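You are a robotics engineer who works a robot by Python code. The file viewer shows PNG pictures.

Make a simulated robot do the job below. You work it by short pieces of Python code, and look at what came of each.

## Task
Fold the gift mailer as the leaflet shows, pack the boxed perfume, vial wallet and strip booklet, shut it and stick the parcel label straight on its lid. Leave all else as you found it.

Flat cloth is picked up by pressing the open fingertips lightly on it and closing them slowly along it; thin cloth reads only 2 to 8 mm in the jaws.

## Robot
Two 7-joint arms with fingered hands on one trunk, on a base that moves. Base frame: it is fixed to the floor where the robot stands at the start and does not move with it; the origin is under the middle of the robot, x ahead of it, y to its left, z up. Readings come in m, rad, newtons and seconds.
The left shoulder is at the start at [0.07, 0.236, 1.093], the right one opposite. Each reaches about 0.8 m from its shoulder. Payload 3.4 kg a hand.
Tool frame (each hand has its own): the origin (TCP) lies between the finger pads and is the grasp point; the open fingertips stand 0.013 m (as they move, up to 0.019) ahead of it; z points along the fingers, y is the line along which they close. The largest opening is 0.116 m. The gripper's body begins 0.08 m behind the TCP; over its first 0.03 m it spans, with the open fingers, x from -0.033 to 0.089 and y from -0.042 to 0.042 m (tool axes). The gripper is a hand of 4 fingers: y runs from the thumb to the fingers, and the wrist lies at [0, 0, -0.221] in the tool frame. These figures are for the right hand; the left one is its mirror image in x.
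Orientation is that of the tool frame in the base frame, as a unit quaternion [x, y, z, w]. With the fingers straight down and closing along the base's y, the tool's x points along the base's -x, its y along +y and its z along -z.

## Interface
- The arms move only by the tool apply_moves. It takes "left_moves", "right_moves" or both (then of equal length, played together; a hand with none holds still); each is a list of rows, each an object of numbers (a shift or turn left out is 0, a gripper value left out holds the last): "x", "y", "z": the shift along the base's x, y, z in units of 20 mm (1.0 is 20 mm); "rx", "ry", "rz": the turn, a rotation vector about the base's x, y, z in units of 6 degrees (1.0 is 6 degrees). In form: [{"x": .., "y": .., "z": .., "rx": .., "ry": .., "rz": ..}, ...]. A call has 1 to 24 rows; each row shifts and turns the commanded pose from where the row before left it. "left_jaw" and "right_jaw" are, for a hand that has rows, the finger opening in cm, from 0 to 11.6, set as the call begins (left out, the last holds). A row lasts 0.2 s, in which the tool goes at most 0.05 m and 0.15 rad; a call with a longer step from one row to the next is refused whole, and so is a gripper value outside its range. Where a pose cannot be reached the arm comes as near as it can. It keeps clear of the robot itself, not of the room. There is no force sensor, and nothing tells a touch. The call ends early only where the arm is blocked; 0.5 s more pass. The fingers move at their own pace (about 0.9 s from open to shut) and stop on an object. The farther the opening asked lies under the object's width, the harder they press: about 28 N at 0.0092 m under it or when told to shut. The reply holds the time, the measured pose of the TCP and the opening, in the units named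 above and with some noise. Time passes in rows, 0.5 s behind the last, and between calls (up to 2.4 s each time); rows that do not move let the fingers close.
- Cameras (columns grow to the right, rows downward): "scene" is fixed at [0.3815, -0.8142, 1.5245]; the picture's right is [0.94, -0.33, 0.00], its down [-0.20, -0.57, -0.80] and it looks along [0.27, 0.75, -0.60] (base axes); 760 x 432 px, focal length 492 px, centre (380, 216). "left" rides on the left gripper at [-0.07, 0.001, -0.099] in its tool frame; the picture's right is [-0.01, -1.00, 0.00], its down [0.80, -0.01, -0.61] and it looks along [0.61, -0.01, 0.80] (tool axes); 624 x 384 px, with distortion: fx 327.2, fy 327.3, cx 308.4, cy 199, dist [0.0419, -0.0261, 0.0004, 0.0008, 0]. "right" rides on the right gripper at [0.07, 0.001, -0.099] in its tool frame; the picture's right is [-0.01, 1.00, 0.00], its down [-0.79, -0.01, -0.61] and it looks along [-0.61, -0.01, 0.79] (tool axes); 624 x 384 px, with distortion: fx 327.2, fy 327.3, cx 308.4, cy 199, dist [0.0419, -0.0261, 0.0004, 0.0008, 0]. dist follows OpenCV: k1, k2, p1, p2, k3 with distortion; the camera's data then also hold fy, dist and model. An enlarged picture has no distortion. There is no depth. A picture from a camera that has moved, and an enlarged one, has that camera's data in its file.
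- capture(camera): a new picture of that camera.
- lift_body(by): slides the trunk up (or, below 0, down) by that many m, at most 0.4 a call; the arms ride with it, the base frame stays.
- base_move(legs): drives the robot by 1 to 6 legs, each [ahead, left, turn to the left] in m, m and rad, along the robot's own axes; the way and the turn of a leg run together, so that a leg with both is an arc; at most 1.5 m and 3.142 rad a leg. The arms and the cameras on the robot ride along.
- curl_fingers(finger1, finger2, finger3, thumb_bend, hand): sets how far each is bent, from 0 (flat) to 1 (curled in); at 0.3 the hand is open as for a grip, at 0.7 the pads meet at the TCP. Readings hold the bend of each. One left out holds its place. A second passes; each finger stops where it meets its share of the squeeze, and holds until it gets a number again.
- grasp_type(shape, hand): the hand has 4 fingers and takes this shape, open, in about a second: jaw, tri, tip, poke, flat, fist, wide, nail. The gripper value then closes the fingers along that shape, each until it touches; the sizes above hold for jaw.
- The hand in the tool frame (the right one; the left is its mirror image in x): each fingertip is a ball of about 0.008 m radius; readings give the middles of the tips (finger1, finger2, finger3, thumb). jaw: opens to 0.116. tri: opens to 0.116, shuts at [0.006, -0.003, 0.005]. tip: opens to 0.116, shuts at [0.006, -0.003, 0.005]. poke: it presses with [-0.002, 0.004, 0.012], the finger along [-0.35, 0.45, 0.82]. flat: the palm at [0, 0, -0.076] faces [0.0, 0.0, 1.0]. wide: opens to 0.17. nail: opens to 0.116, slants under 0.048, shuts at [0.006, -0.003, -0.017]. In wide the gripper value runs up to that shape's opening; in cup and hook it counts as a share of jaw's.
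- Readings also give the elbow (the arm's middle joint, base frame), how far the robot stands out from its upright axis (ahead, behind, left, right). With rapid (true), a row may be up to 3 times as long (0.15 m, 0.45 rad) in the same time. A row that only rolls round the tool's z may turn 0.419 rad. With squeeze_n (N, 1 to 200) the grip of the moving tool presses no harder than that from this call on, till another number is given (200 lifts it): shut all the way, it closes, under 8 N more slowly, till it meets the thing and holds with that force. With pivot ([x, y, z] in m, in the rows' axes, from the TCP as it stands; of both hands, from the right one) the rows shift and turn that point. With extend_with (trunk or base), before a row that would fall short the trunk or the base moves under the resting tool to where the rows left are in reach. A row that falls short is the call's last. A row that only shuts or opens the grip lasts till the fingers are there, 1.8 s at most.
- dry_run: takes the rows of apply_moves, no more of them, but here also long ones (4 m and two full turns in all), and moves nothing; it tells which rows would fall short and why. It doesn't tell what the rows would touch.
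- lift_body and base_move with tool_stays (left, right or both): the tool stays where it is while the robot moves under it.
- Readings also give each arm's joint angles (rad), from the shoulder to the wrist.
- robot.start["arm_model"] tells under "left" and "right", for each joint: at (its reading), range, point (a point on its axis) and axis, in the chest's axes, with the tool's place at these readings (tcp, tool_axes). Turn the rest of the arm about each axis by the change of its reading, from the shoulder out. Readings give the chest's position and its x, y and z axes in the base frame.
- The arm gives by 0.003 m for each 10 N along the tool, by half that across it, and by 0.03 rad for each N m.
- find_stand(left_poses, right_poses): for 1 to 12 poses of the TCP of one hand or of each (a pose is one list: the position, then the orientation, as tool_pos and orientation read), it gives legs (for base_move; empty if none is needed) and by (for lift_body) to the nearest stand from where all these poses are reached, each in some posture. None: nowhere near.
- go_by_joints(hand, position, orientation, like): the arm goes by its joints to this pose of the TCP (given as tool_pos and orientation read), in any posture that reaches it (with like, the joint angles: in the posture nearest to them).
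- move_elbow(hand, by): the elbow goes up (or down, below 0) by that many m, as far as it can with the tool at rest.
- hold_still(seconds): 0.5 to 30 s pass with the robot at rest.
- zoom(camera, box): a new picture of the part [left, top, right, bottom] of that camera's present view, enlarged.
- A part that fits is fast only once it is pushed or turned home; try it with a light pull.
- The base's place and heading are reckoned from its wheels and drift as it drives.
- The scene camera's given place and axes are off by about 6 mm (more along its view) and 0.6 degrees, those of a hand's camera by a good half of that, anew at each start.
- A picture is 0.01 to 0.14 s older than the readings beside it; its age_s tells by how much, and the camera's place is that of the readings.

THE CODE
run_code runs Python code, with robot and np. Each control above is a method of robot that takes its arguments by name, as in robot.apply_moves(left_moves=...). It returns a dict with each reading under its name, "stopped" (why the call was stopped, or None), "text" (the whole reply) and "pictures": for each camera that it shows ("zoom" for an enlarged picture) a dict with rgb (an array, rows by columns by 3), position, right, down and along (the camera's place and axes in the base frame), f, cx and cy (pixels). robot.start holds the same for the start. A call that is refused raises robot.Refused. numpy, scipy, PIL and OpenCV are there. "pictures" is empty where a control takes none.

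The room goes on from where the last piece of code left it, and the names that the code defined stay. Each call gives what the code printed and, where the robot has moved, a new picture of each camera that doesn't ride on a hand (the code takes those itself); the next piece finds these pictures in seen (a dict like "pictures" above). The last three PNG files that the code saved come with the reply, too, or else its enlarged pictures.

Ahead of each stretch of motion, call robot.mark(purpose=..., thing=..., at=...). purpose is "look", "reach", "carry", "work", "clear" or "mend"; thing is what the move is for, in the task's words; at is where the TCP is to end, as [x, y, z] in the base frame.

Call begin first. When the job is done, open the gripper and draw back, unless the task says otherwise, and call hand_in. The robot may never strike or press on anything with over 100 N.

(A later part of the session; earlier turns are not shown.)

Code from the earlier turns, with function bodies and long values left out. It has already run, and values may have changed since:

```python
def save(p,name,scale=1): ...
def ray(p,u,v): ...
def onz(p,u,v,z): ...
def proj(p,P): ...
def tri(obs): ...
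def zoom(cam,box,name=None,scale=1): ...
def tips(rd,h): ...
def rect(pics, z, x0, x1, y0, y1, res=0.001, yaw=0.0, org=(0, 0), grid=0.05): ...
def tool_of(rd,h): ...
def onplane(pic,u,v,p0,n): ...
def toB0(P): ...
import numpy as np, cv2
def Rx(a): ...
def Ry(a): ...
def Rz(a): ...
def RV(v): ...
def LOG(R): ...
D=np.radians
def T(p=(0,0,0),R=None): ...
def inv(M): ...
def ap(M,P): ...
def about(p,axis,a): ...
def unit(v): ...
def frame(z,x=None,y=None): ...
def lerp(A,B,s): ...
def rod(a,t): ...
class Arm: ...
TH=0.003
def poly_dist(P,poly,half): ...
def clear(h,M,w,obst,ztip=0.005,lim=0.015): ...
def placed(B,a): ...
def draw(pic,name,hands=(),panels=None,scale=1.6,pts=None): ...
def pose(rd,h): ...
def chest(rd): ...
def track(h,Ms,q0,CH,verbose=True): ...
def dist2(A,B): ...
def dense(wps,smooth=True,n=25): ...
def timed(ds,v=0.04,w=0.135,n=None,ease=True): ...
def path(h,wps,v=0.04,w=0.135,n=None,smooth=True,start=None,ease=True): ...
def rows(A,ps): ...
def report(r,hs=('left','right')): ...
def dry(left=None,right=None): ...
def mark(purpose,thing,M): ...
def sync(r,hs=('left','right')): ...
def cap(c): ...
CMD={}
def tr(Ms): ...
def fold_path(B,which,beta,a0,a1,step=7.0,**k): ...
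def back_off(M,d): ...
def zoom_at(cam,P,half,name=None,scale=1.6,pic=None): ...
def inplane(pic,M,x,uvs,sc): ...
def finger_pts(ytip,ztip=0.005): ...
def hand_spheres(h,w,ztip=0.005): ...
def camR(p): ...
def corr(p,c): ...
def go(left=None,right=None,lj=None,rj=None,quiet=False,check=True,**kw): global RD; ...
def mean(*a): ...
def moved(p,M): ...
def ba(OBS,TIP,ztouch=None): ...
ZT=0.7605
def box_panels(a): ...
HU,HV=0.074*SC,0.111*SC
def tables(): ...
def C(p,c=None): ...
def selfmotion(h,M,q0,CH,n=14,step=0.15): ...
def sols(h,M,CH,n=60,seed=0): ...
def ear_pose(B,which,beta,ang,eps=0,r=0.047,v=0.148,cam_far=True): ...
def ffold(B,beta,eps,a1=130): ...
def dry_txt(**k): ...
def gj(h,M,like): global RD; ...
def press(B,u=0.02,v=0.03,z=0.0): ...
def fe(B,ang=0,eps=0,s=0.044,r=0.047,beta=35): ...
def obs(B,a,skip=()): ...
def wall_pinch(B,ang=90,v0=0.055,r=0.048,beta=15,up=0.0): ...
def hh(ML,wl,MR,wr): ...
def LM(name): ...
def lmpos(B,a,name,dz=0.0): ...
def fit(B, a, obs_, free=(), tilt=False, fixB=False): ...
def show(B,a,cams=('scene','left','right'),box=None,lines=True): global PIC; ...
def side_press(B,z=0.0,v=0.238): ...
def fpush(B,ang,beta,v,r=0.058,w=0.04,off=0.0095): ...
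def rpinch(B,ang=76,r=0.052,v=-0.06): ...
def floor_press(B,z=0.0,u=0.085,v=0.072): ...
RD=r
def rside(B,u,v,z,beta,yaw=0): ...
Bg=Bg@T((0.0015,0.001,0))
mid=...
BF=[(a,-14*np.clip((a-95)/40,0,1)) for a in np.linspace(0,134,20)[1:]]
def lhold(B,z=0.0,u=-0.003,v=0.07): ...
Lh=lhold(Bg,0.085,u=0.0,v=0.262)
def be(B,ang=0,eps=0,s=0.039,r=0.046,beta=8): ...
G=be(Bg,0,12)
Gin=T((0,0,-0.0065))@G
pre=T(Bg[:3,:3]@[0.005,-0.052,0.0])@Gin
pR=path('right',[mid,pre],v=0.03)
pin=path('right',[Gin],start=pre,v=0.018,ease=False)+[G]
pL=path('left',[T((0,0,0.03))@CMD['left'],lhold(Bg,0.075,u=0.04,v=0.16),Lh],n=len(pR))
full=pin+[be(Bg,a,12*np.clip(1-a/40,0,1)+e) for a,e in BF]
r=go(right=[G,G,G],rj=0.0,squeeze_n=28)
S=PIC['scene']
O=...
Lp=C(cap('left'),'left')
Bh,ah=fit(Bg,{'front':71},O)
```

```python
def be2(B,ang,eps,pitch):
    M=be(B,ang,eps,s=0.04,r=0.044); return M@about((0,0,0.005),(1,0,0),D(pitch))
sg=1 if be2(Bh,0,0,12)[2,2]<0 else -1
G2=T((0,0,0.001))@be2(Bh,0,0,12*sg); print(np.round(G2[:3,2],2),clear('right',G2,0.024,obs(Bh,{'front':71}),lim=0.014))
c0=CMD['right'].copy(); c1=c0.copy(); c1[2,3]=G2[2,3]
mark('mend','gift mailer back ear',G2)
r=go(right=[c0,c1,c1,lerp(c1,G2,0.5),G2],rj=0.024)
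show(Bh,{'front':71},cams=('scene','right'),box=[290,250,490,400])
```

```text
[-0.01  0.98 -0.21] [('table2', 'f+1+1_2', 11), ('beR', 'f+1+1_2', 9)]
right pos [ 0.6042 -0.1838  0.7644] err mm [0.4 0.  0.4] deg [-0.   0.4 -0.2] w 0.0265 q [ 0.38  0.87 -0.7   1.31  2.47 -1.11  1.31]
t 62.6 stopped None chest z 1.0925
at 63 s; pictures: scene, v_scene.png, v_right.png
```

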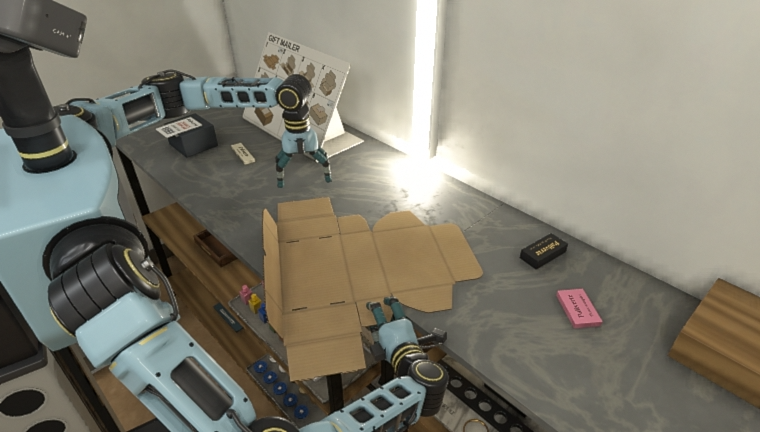

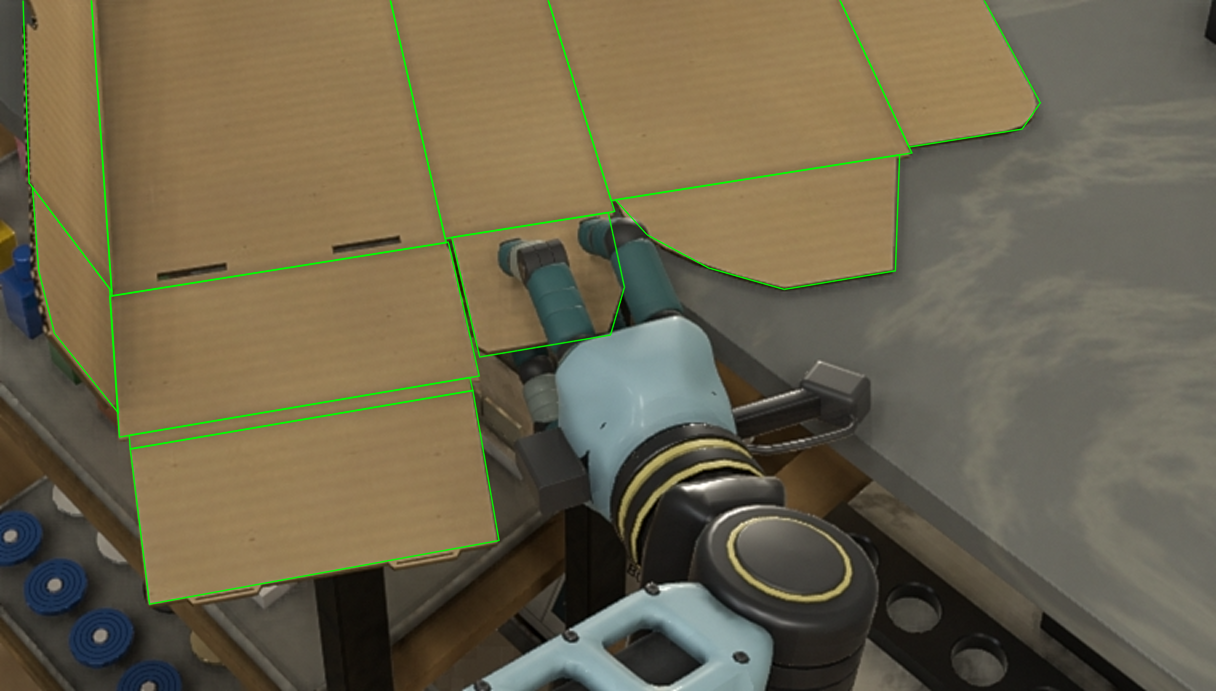

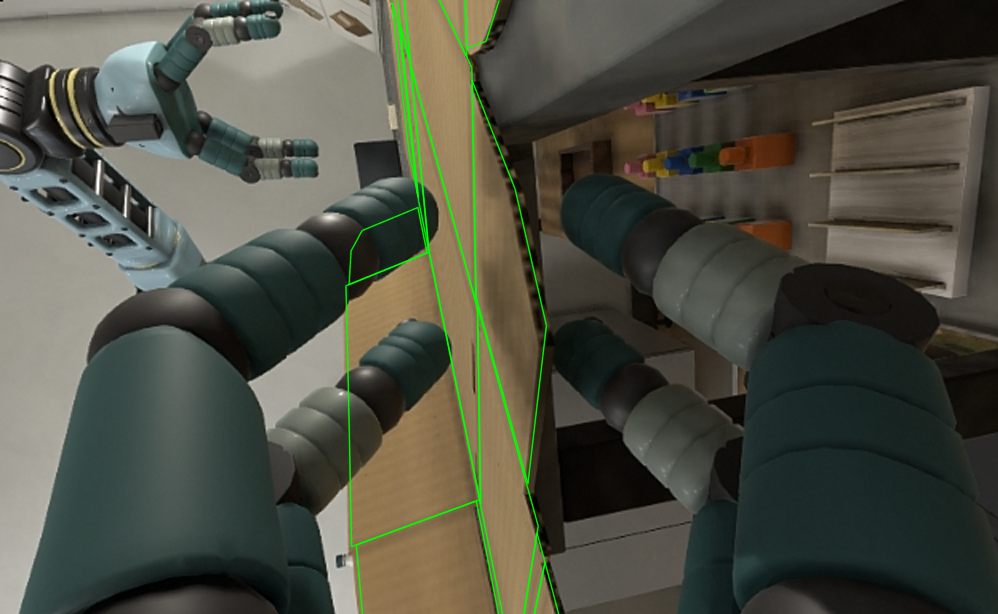

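```python
def bfold(B,a): return T((0,0,0.001))@be2(B,a,-14*np.clip((a-95)/40,0,1),sg*12*np.clip(1-(a-10)/50,0,1))
p=[bfold(Bh,a) for a in np.r_[3,np.arange(9,91,6.7)]]
print([clear('right',M,0.0,tables(),lim=0.008) for M in p[:4]])
mark('work','gift mailer back wall',p[-1])
r=go(right=[G2]*3,rj=0.0,squeeze_n=28); print(r['right_fingertips'])
r=go(right=p); print(r['right_fingertips'])
show(Bh,{'front':71,'back':89.4},box=[230,130,470,380])
```

```text
[[], [], [], []]
right pos [ 0.604  -0.1835  0.7643] err mm [0.2 0.3 0.3] deg [-0.2  0.1 -0.1] w 0.0024 q [ 0.38  0.87 -0.7   1.31  2.47 -1.11  1.31]
t 64.7 stopped None chest z 1.0925
[[0.0187, 0.0071, 0.0033], [-0.0184, 0.007, 0.0038], [-0.0186, -0.0049, 0.0033], [0.0178, -0.0048, 0.0029]]
right pos [ 0.5619 -0.1783  0.8081] err mm [ 1.9 -0.1  0.4] deg [ 0.1  0.5 -0.1] w 0.0024 q [-0.09  0.85 -0.23  1.73  2.31 -0.94 -0.07]
t 68.1 stopped None chest z 1.0926
[[0.0187, 0.0079, 0.0044], [-0.0185, 0.0061, 0.0031], [-0.0189, -0.0069, 0.0036], [0.0192, -0.0046, 0.0019]]
at 68 s; pictures: scene, v_scene.png, v_left.png, v_right.png
```

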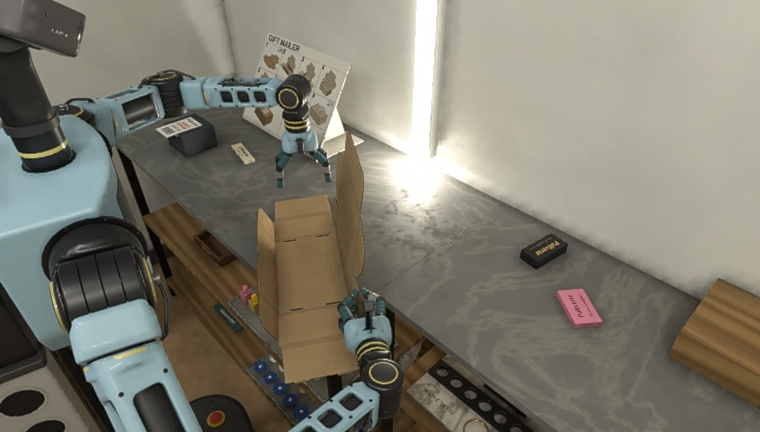

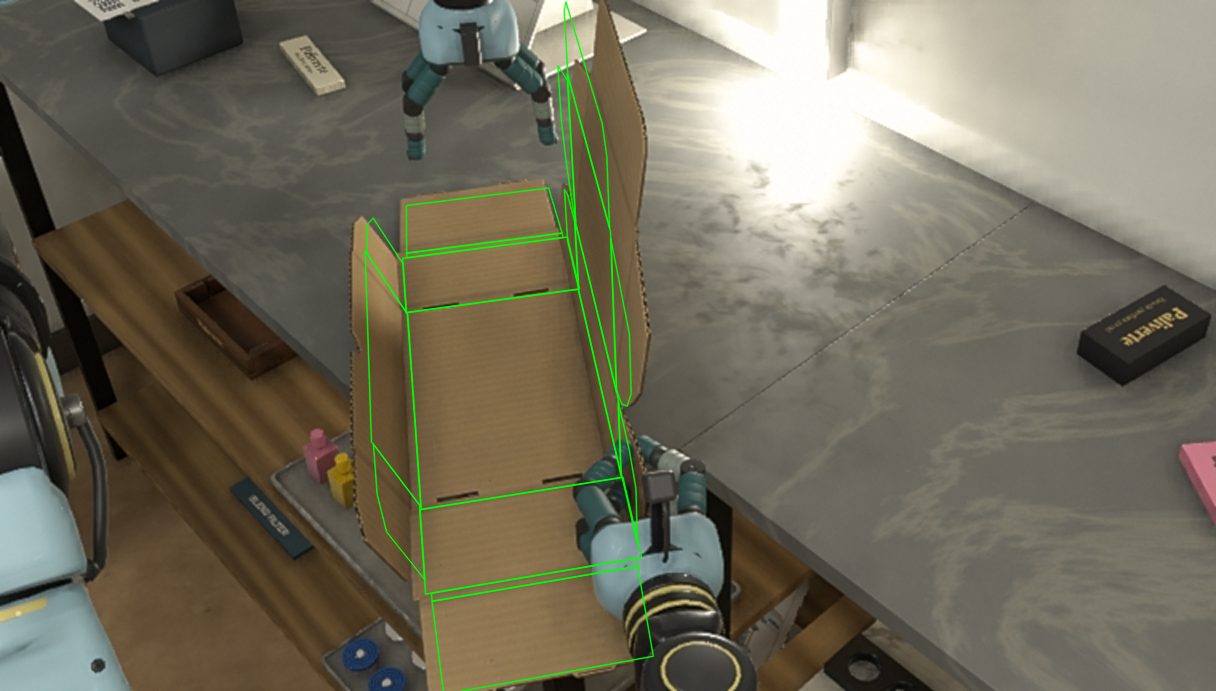

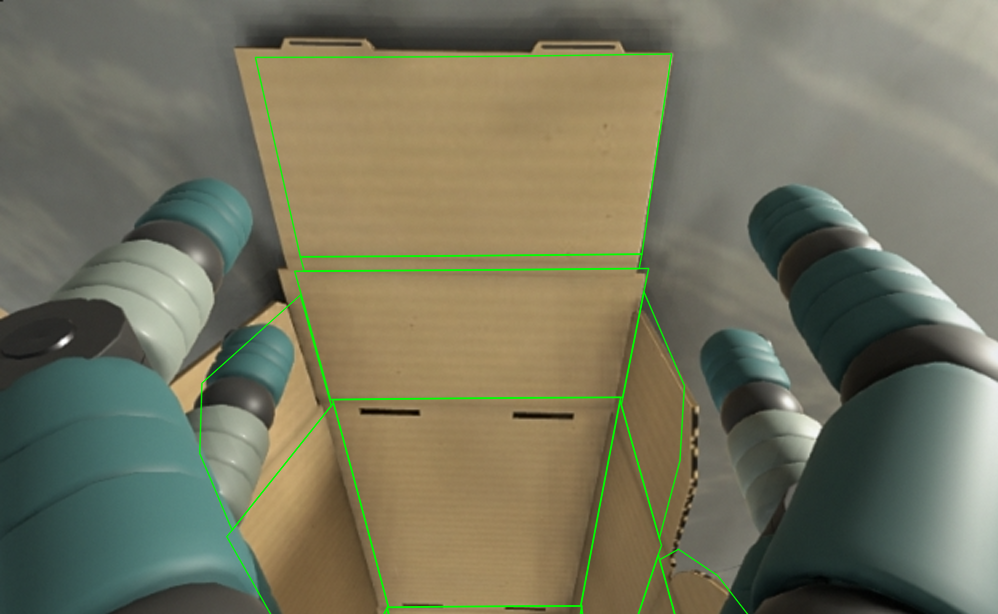

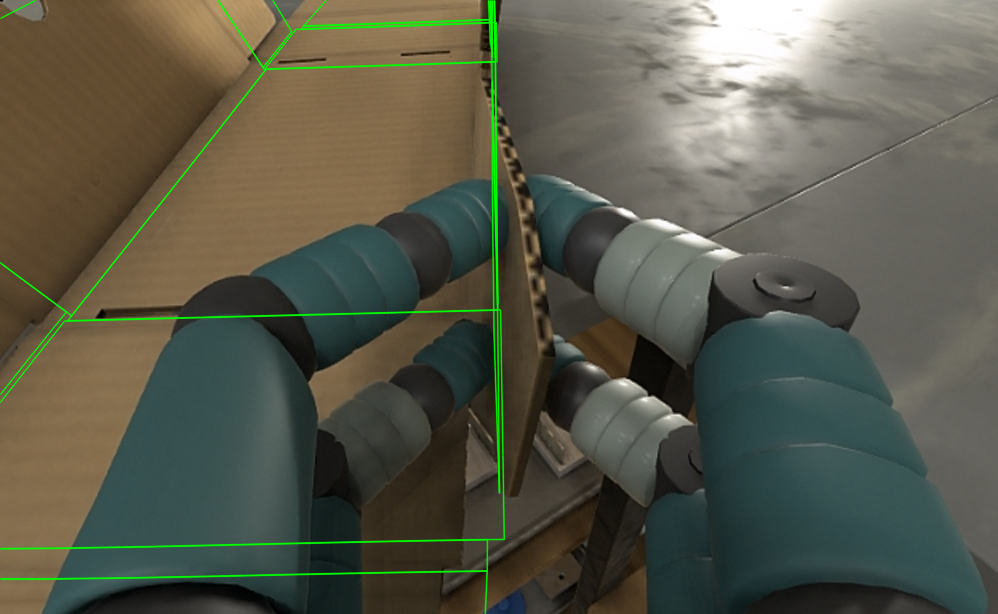

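```python
S,L_,R_=PIC['scene'],PIC['left'],PIC['right']
O=[(S,1.6,'slotFR',(458,496)),(S,1.6,'slotBR',(563,479)),(S,1.6,'slotFL',(440,307)),(S,1.6,'slotBL',(531,293)),(L_,1.6,'slotFL',(390,412)),(L_,1.6,'slotBL',(543,416)),(R_,1.6,'slotFL',(302,61)),(R_,1.6,'slotBL',(425,54)),
(L_,1.6,'beAL',(693,405)),(L_,1.6,'backTopL',(671,575)),(S,1.6,'notchL',(353,332)),(S,1.6,'notchR',(352,350))]
Bi,ai=fit(Bh,{'front':71,'back':84},O,free=('front','back'),tilt=True)
print(np.round(ap(inv(Bi),tips(RD,'right')),4))
```

```text
box W [-0.1523 -0.0136  0.7645] yaw -29.3 tilt [ 1.1 -2. ] {'front': 69.2, 'back': 80.1}
resid mm {'slotFR': 0.6, 'slotBR': 1.1, 'slotFL': 2.1, 'slotBL': 2.0, 'beAL': 2.1, 'backTopL': 2.9, 'notchL': 0.6, 'notchR': 0.6}
[[ 0.0957 -0.1475  0.0608]
 [ 0.0919 -0.1546  0.0244]
 [ 0.0789 -0.1543  0.0246]
 [ 0.0833 -0.15    0.0624]]
at 68 s; pictures: none, as the robot has not moved
```

```python
Hn=ap(Bi,[HU,-0.11,TH/2]); axv=-Bi[:3,1]*[1,1,0]; M90=CMD['right'].copy()
earp=lmpos(Bi,ai,'backTopR'); earb=ap(Bi,[HU,-HV,TH/2]); print(Hn)
def more(d,eps,dz):
    return T((0,0,dz))@about(Hn,axv,D(d))@about(earb,earp-earb,D(eps))@M90
sgn=1 if more(0,10,0)[:3,3]@Bi[:3,0]>M90[:3,3]@Bi[:3,0] else -1
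p=[more(d,sgn*8*np.clip((d-20)/34,0,1),-0.0035*min(1,d/25)) for d in (4,11,18,25,32,39,45,50,54)]
Bi0=T((*Bi[:2,3],ZT),Rz(np.arctan2(Bi[1,0],Bi[0,0])))
print([clear('right',M,0.0,obs(Bi0,{'front':70,'back':130},('beR','back','wingR','lid')),lim=0.006) for M in p])
mark('work','gift mailer back wall',p[-1])
r=go(right=p); print(r['right_fingertips'])
show(Bi0,{'front':70,'back':134},box=[200,130,470,390])
```

```text
[ 0.55752721 -0.13166925  0.76656848]
[[], [], [('inR', 'pod', 4)], [('outR', 'f-1-1_0', 3), ('spR', 'f-1-1_0', 3), ('inR', 'pod', 3)], [('outR', 'f-1-1_0', 0), ('spR', 'f-1-1_0', -1), ('inR', 'f-1-1_0', 0)], [('outR', 'f-1-1_0', -2), ('spR', 'f-1-1_0', -4), ('inR', 'f-1-1_0', -4)], [('outR', 'f-1-1_0', -3), ('spR', 'f-1-1_0', -6), ('inR', 'f-1-1_0', -6)], [('outR', 'f-1-1_1', -5), ('spR', 'f-1-1_0', -8), ('inR', 'f-1-1_0', -8)], [('outR', 'f-1-1_1', -6), ('spR', 'f-1-1_0', -9), ('inR', 'f-1-1_0', -9)]]
right pos [ 0.5271 -0.1716  0.803 ] err mm [-0.5  1.3  4.4] deg [0.  1.1 0. ] w 0.0016 q [-0.27  0.76 -0.07  1.88  2.1  -0.94 -0.9 ]
t 70.6 stopped None chest z 1.0941
[[0.0187, 0.0079, 0.0044], [-0.0186, 0.0047, 0.0028], [-0.0189, -0.0069, 0.0036], [0.0192, -0.0046, 0.0019]]
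at 71 s; pictures: scene, v_scene.png, v_left.png, v_right.png
```

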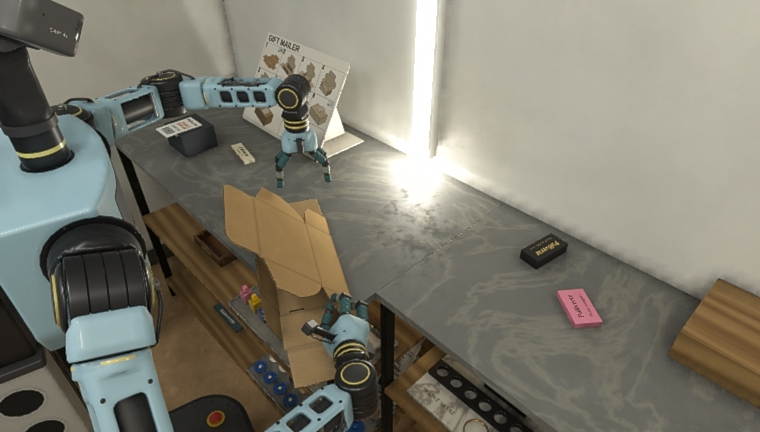

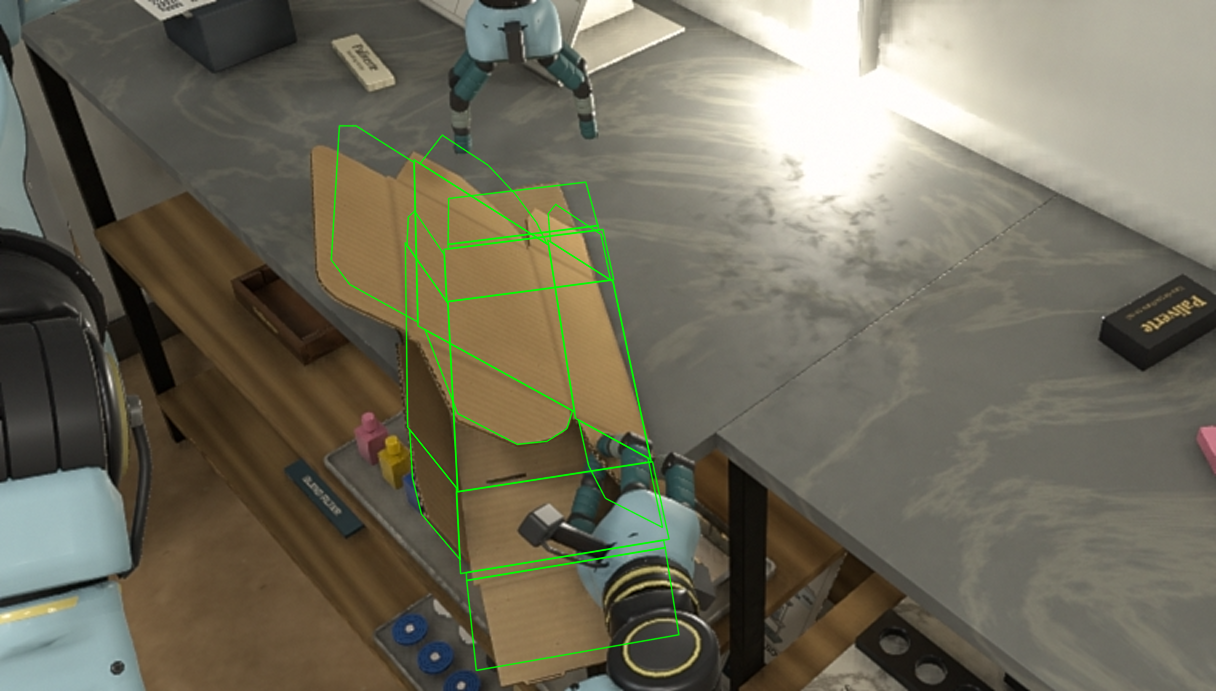

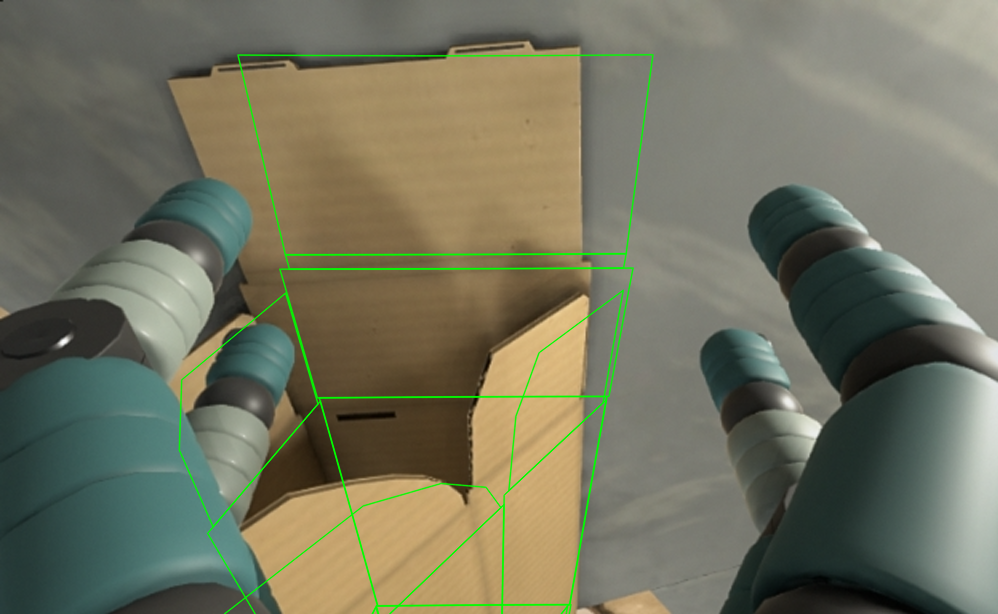

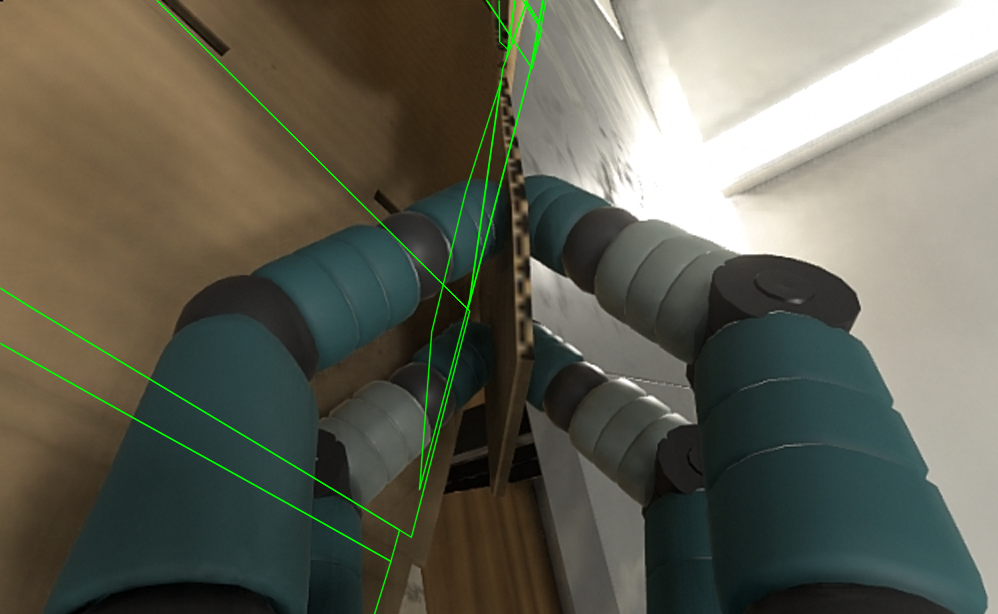

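```python
Mend=T((0,0,-0.002))@bfold(Bh,71)
p=path('right',[more(35,sgn*3,-0.002),more(10,0,-0.002),Mend],v=0.02,w=0.135)
mark('work','gift mailer back wall',Mend)
r=go(right=p); print(r['right_fingertips'])
show(Bh,{'front':70,'back':70},box=[230,130,470,380])
```

```text
right pos [ 0.5737 -0.1786  0.8037] err mm [-0.2  1.4  0.4] deg [ 0.2 -0.  -0.2] w 0.0011 q [ 0.02  0.86 -0.33  1.62  2.37 -1.    0.19]
t 73.5 stopped None chest z 1.0927
[[0.0189, 0.0068, 0.0044], [-0.0192, 0.0058, 0.0034], [-0.0189, -0.0069, 0.0036], [0.019, -0.0059, 0.0038]]
at 73 s; pictures: scene, v_scene.png, v_left.png, v_right.png
```

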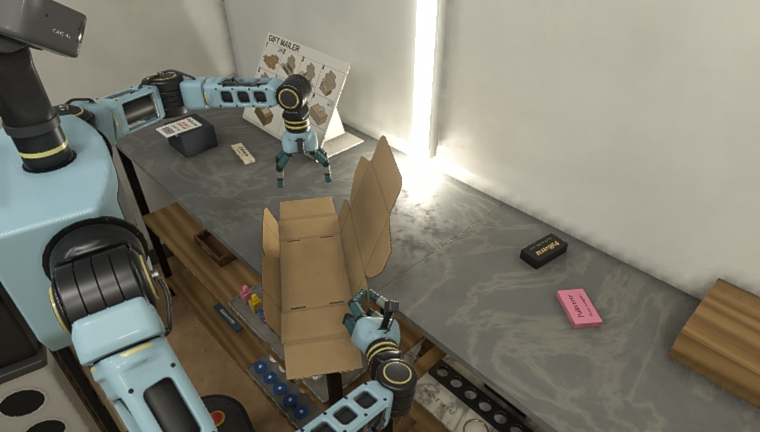

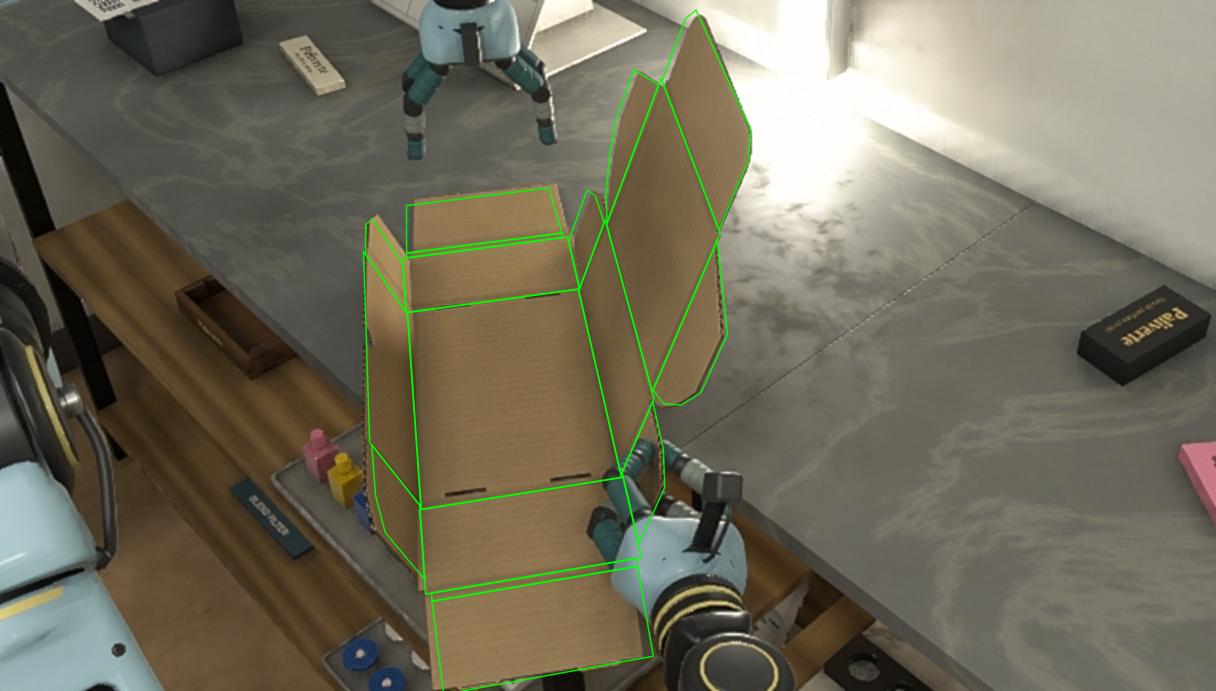

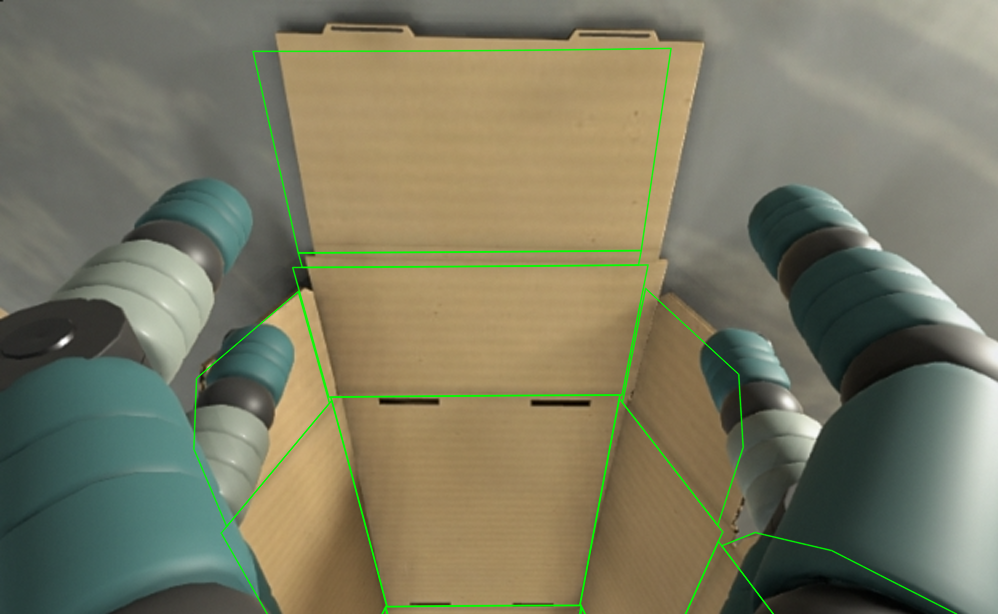

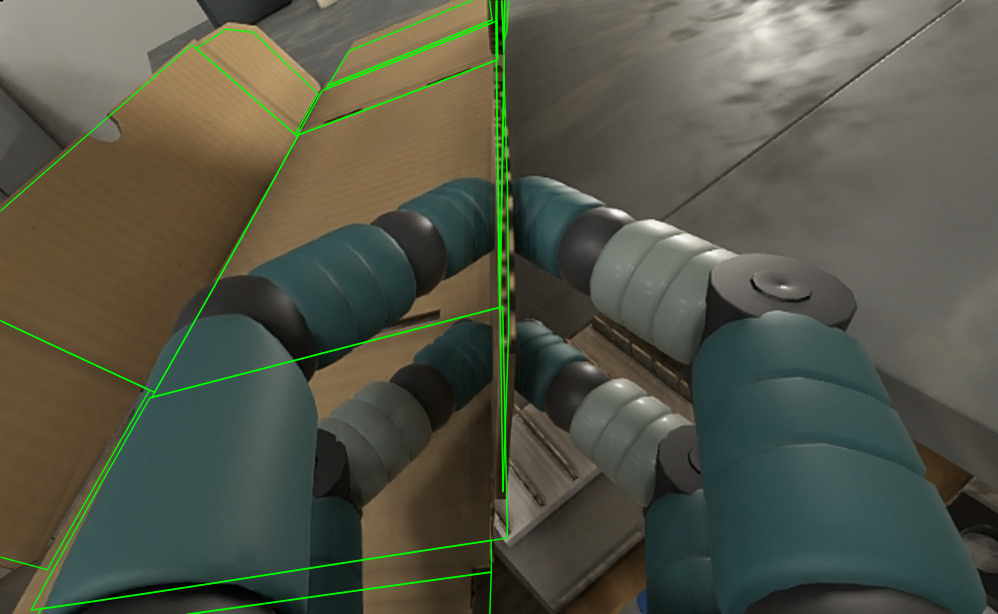

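```python
S,L_,R_=PIC['scene'],PIC['left'],PIC['right']
O=[(S,1.6,'slotFR',(466,493)),(S,1.6,'slotBR',(570,478)),(S,1.6,'slotBL',(541,295)),(L_,1.6,'slotFL',(409,401)),(L_,1.6,'slotBL',(561,403)),(L_,1.6,'inFL',(276,33)),(L_,1.6,'inBL',(704,42)),(L_,1.6,'slotBR',(533,604)),
(R_,1.6,'notchL',(116,114)),(S,1.6,'feAL',(377,215)),(S,1.6,'wingAR',(727,333)),(S,1.6,'lidTopR',(720,234)),(S,1.6,'wingAL',(636,71))]
Bj,aj=fit(Bh,{'front':70,'back':70},O,free=('front','back'))
Gp=wall_pinch(Bj,aj['front'],0.055,0.05,0); 
pL=path('left',[wall_pinch(Bj,aj['front']+5,0.12,0.05,0,up=0.065),wall_pinch(Bj,aj['front'],0.06,0.05,0,up=0.04),Gp],v=0.03)
print(len(pL),[clear('left',M,0.045,placed(Bj,aj),lim=0.012) for M in pL],dry_txt(left=pL))
print(hh(Gp,0.04,CMD['right'],0.0))
```

```text
box W [-0.1427 -0.015   0.7605] yaw -30.3 tilt [-0. -0.] {'front': 67.5, 'back': 69.8}
resid mm {'slotFR': 1.5, 'slotBR': 1.9, 'slotBL': 1.2, 'slotFL': 0.9, 'inFL': 1.5, 'inBL': 2.4, 'notchL': 1.1, 'feAL': 0.4, 'wingAR': 2.7, 'lidTopR': 0.9, 'wingAL': 4.2}
11 [[], [], [], [], [], [], [], [], [], [], []] left hand would fall short: row 8 (row 8: joint 4 at its end (1 is at the shoulder); short by 0.009 m and 0.017 rad; another posture of the arm reaches the last pose; with extend_with the robot looks for a place from which the row
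(226, 'f+1-1_2', 'f-1-1_2')
at 73 s; pictures: scene
```

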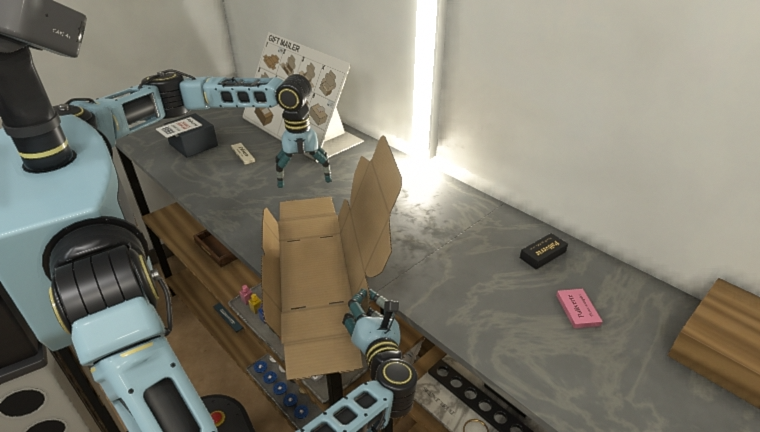

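```python
def lwall(B,ang,hand,v0=0.055,r=0.05,up=0.0,down=0.0):
    M=wall_pinch(B,hand,v0,r,0,up=0); a=D(ang)
    P=ap(B,[-HU-r*np.cos(a),v0,TH/2+r*np.sin(a)]); M[:3,3]=P-M[:3,2]*(0.004+up)+[0,0,-down]; return M
Gp=lwall(Bj,67.5,81)
pL=path('left',[lwall(Bj,75,88,0.14,up=0.06),lwall(Bj,66,83,0.062,up=0.043),Gp],v=0.03)
print(len(pL),[clear('left',M,0.05,placed(Bj,aj),lim=0.008) for M in pL])
up=[lwall(Bj,a,81+(a-67.5)*0.4,down=d) for a,d in ((67.5,0.0025),(73,0.003),(80,0.003),(86,0.003),(90,0.003))]
t=dry_txt(left=pL+up); print(t); assert t.startswith('every')
mark('reach','gift mailer front wall',Gp)
r=go(left=pL,lj=0.045)
r=go(left=[Gp]*4,lj=0.0,squeeze_n=28); print(r['left_fingertips'])
show(Bj,aj,cams=('left','right'))
```

```text
10 [[], [], [], [], [], [], [], [], [], []]
every row is in reach
left pos [0.4244 0.0595 0.8116] err mm [ 1.1  0.8 -0.5] deg [ 0.1 -0.2  0. ] w 0.0447 q [ 1.28  0.76 -1.52  2.27  1.16 -1.52 -2.  ]
t 76.1 stopped None chest z 1.0926
left pos [0.4245 0.0595 0.8118] err mm [ 1.2  0.8 -0.3] deg [-0.2 -0.4  0.1] w 0.0014 q [ 1.28  0.76 -1.52  2.27  1.16 -1.52 -2.  ]
t 78.8 stopped None chest z 1.0926
[[-0.019, 0.0059, 0.0043], [0.0187, 0.0063, 0.0034], [0.019, -0.0061, 0.0039], [-0.0197, -0.0055, 0.003]]
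at 79 s; pictures: scene, v_left.png, v_right.png
```

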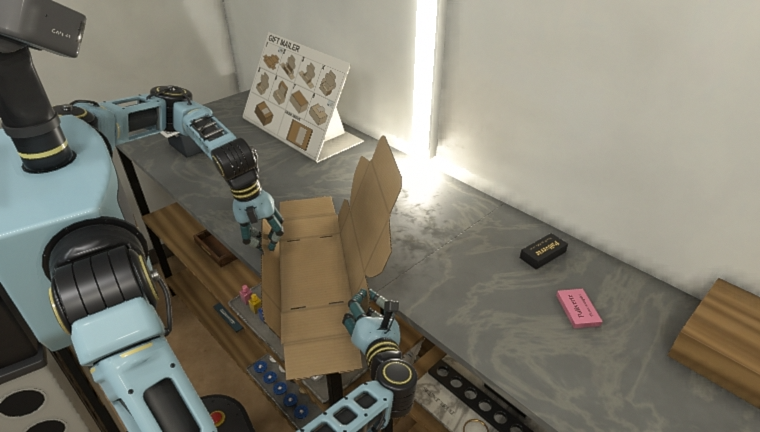

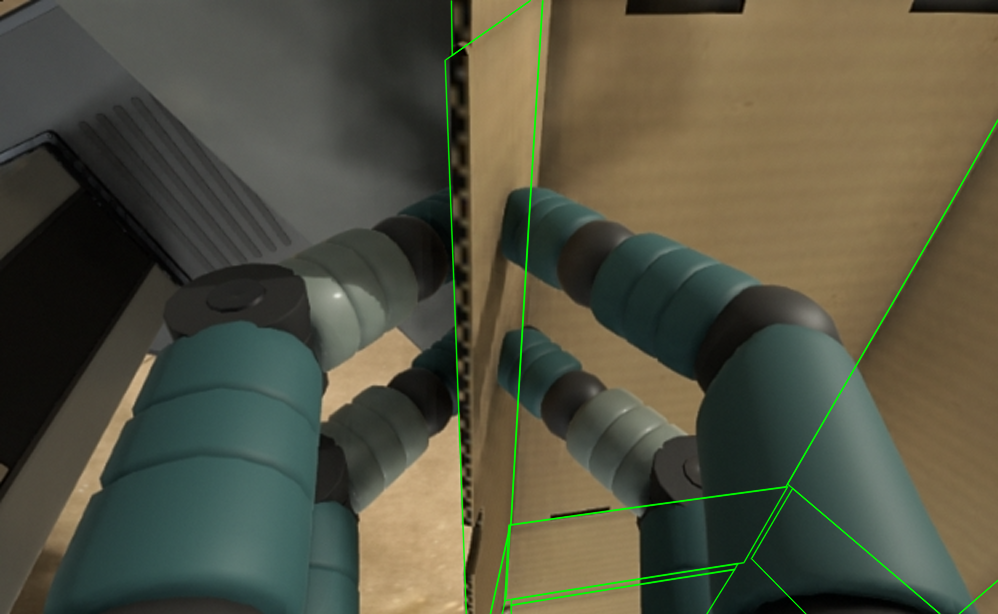

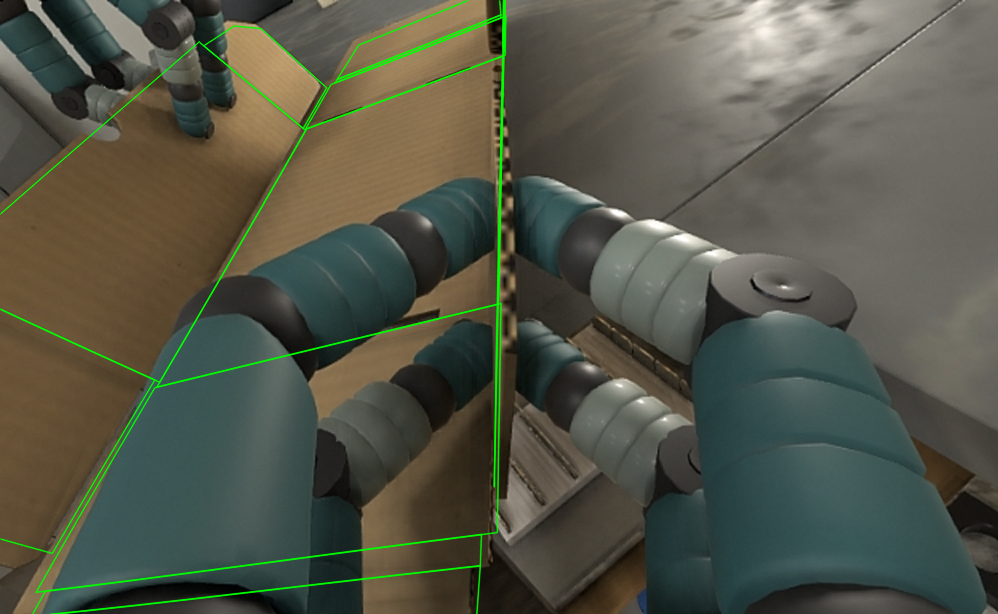

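```python
def sidehand(B,h,row,tip,tilt,yaw=0,w=0.04,roll=0):
    # hand from its own side, camera up; row=+1: the rear fingers, -1: the front ones; tip: place of that row's upper tip (u,|v|,z)
    s=1 if h=='left' else -1; b=D(tilt)
    z=Rz(D(-s*yaw))@np.array([0,-s*np.cos(b),-np.sin(b)]); up=np.array([0,0,1.])
    R=frame(z,x=up*(-s))@Rz(D(roll)); ysign=np.sign(R[0,1])
    loc=np.array([-s*0.019,row*ysign*(w/2+0.008),0.005])
    return B@T(np.array([tip[0],s*tip[1],tip[2]])-R@loc,R)
def pushed(h,Ms,w,B,a,key,start=0,rest=None):
    out=[];ang=start
    for M in Ms:
        while ang<179:
            c=clear(h,M,w,{key:placed(B,{**a,key:ang})[key]},lim=-0.0005)
            if not c: break
            ang+=2
        out.append(ang)
    return out
def ear_arc(row,uh,phis,s=0.046,z=0.055):
    return [(uh*row+row*(-s*np.sin(D(p))+0.0095*np.cos(D(p))),HV+s*np.cos(D(p))+0.0095*np.sin(D(p)),z) for p in phis]
aj2={'front':87,'back':70}
bk=[sidehand(Bj,'right',1,t,tl,yw) for t,tl,yw in zip(ear_arc(1,0.094,(8,35,65,95,120,138),z=0.06),(12,16,20,24,25,25),(0,0,0,-4,-10,-14))]
pb=path('right',bk,v=0.022)
print(len(pb),pushed('right',pb,0.04,Bj,aj2,'beR'))
print([clear('right',M,0.04,obs(Bj,aj2,('beR',)),lim=0.004) for M in pb])
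fr=[sidehand(Bj,'right',-1,t,30,yw) for t,yw in zip(ear_arc(-1,0.0775,(0,30,60,90,115,135),z=0.052),(0,0,0,4,10,14))]
tr_=[sidehand(Bj,'right',1,(0.035,0.135,0.06),26,-6),sidehand(Bj,'right',-1,(-0.055,0.197,0.058),30,0),sidehand(Bj,'right',-1,(-0.093,0.197,0.054),30,0),sidehand(Bj,'right',-1,(-0.093,0.165,0.052),30,0)]
pf=path('right',tr_+fr,start=pb[-1],v=0.024)
print(len(pf),pushed('right',pf,0.04,Bj,aj2,'feR'))
print([clear('right',M,0.04,obs(Bj,{**aj2,'beR':78},('feR',)),lim=0.004) for M in pf])
print(dry_txt(right=pb+pf), min(hh(up[-1],0,M,0.04)[0] for M in pb+pf))
```

```text
9 [0, 0, 6, 30, 54, 80, 102, 126, 138]
[[], [], [], [], [], [], [], [], []]
15 [0, 0, 0, 0, 0, 0, 0, 0, 0, 12, 40, 70, 94, 120, 136]
[[('beR', 'f+1+1_1', -10)], [('beR', 'f+1+1_2', -9)], [('beR', 'f+1+1_2', 3)], [], [], [], [], [], [], [], [], [('beR', 'f+1+1_2', 1)], [('beR', 'f+1+1_2', -8)], [('beR', 'f+1+1_0', -11)], [('beR', 'f-1+1_1', -11)]]
every row is in reach 99
at 79 s; pictures: scene
```

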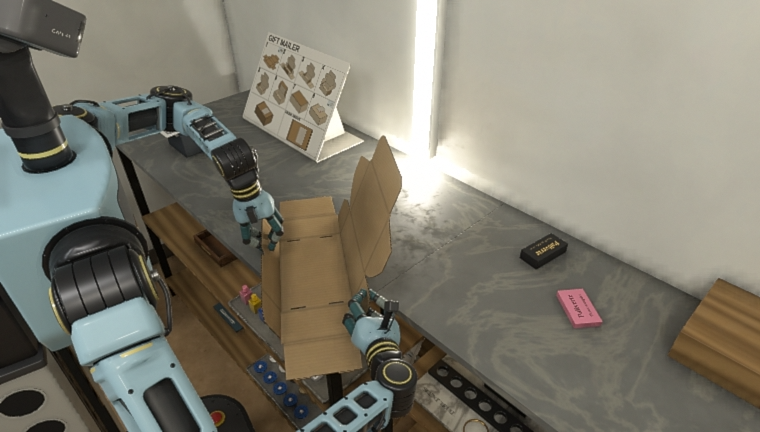

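```python
up=[lwall(Bj,a,81+(a-67.5)*0.4,down=d) for a,d in ((68,0.003),(74,0.0035),(81,0.0035),(86,0.0035))]
mark('work','gift mailer front wall',up[-1])
r=go(left=up); print(r['left_fingertips'])
mark('work','gift mailer right back ear',pb[-1])
r=go(right=[CMD['right']]+pb,rj=0.04); report(r,['left'])
show(Bj,{'front':86,'back':68,'beR':138},box=[230,160,450,390])
```

```text
left pos [0.4398 0.0561 0.8144] err mm [ 0.5 -0.1  2. ] deg [-0.2  0.2 -0. ] w 0.0019 q [ 1.3   0.66 -1.49  2.09  1.32 -1.59 -2.1 ]
t 80.2 stopped None chest z 1.092
[[-0.019, 0.0059, 0.0043], [0.0184, 0.0063, 0.0042], [0.019, -0.0061, 0.0039], [-0.0197, -0.0055, 0.003]]
right pos [ 0.5214 -0.1077  0.8082] err mm [ 1.4 -4.9  2.8] deg [-0.3 -0.6 -0.2] w 0.0423 q [ 0.03  1.11 -0.64  2.24  1.03 -0.32  1.35]
t 83.6 stopped None chest z 1.0936
left pos [0.4386 0.0588 0.8123] err mm [-0.7  2.6 -0.1] deg [0.1 0.5 0.8] w 0.0016 q [ 1.3   0.67 -1.49  2.09  1.32 -1.59 -2.09]
t 83.6 stopped None chest z 1.0936
at 84 s; pictures: scene, v_scene.png, v_left.png, v_right.png
```

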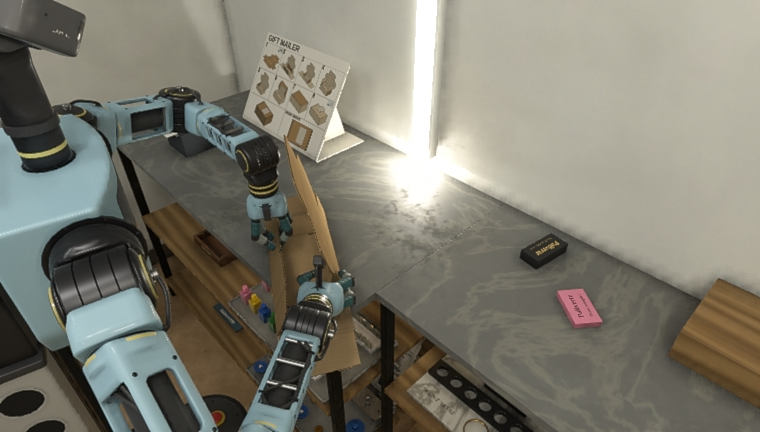

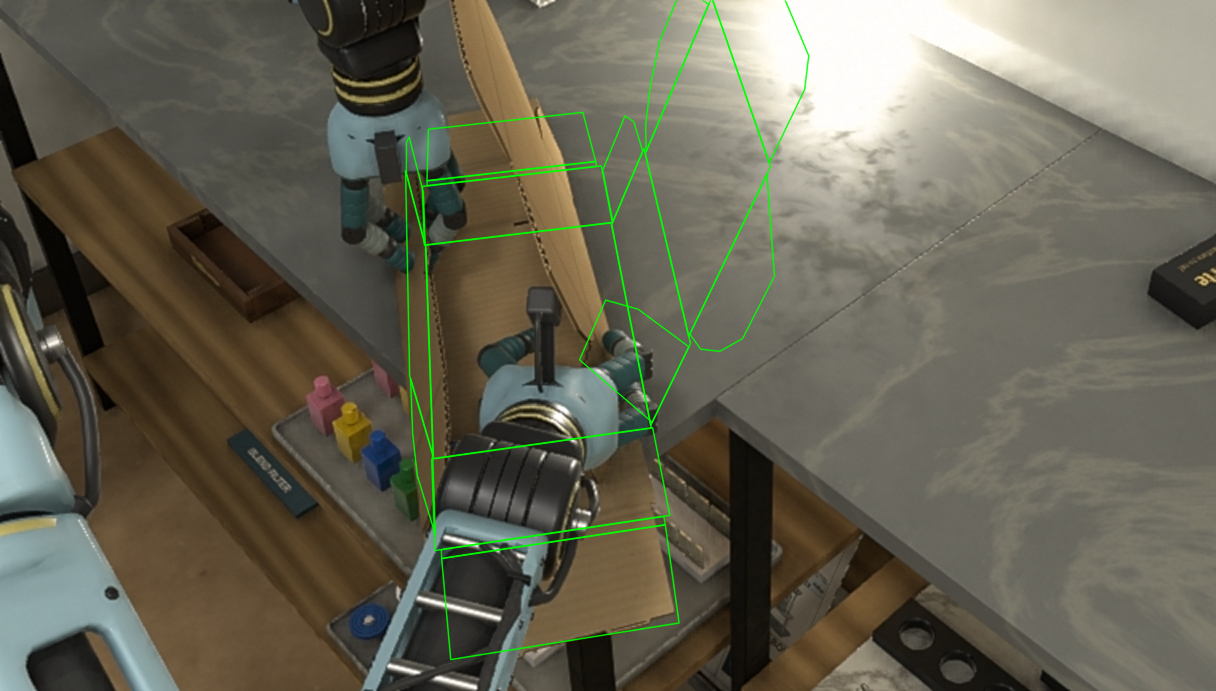

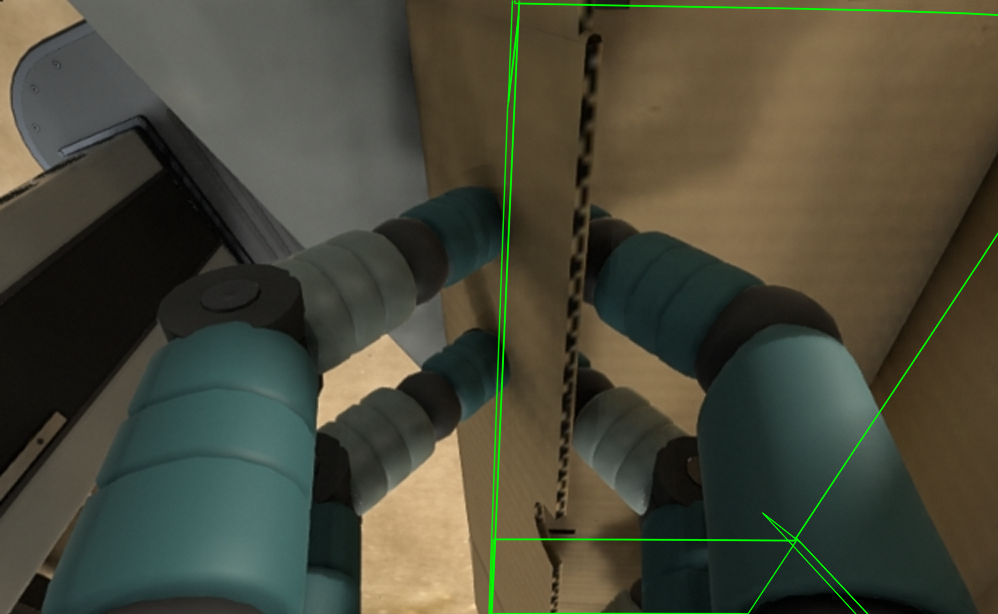

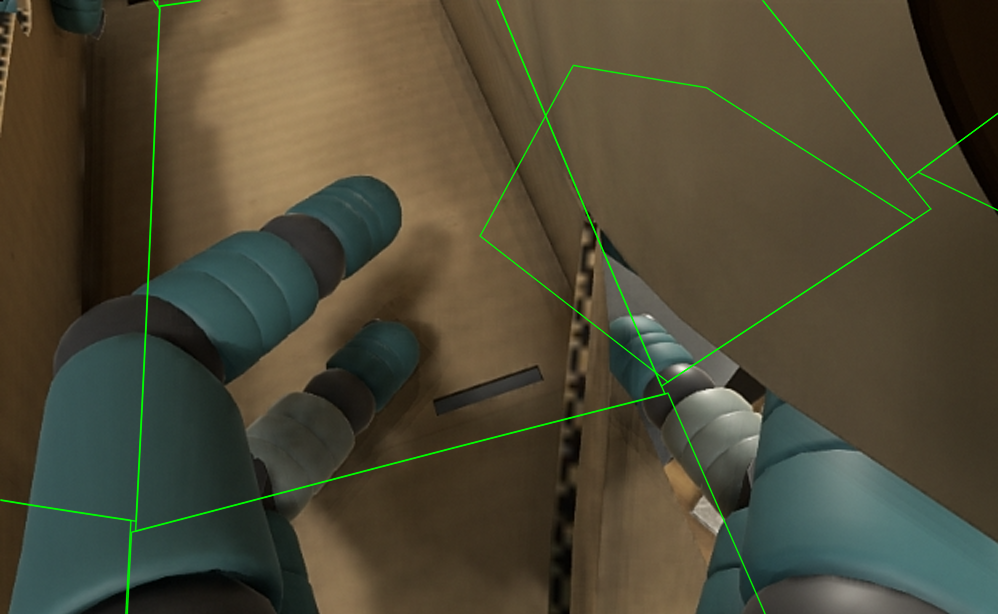

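```python
zoom('right',[260,100,624,384],'k1.png',1.9); zoom('scene',[290,255,390,345],'k2.png',1.6); save(cap('left'),'k3.png',1.6)
print(np.round(ap(inv(Bj),tips(RD,'right')),4))
```

```text
[[ 0.0564 -0.0886  0.0637]
 [ 0.0637 -0.1073  0.0288]
 [ 0.0003 -0.0916  0.0287]
 [ 0.0042 -0.0754  0.0623]]
at 84 s; pictures: k1.png, k2.png, k3.png
```

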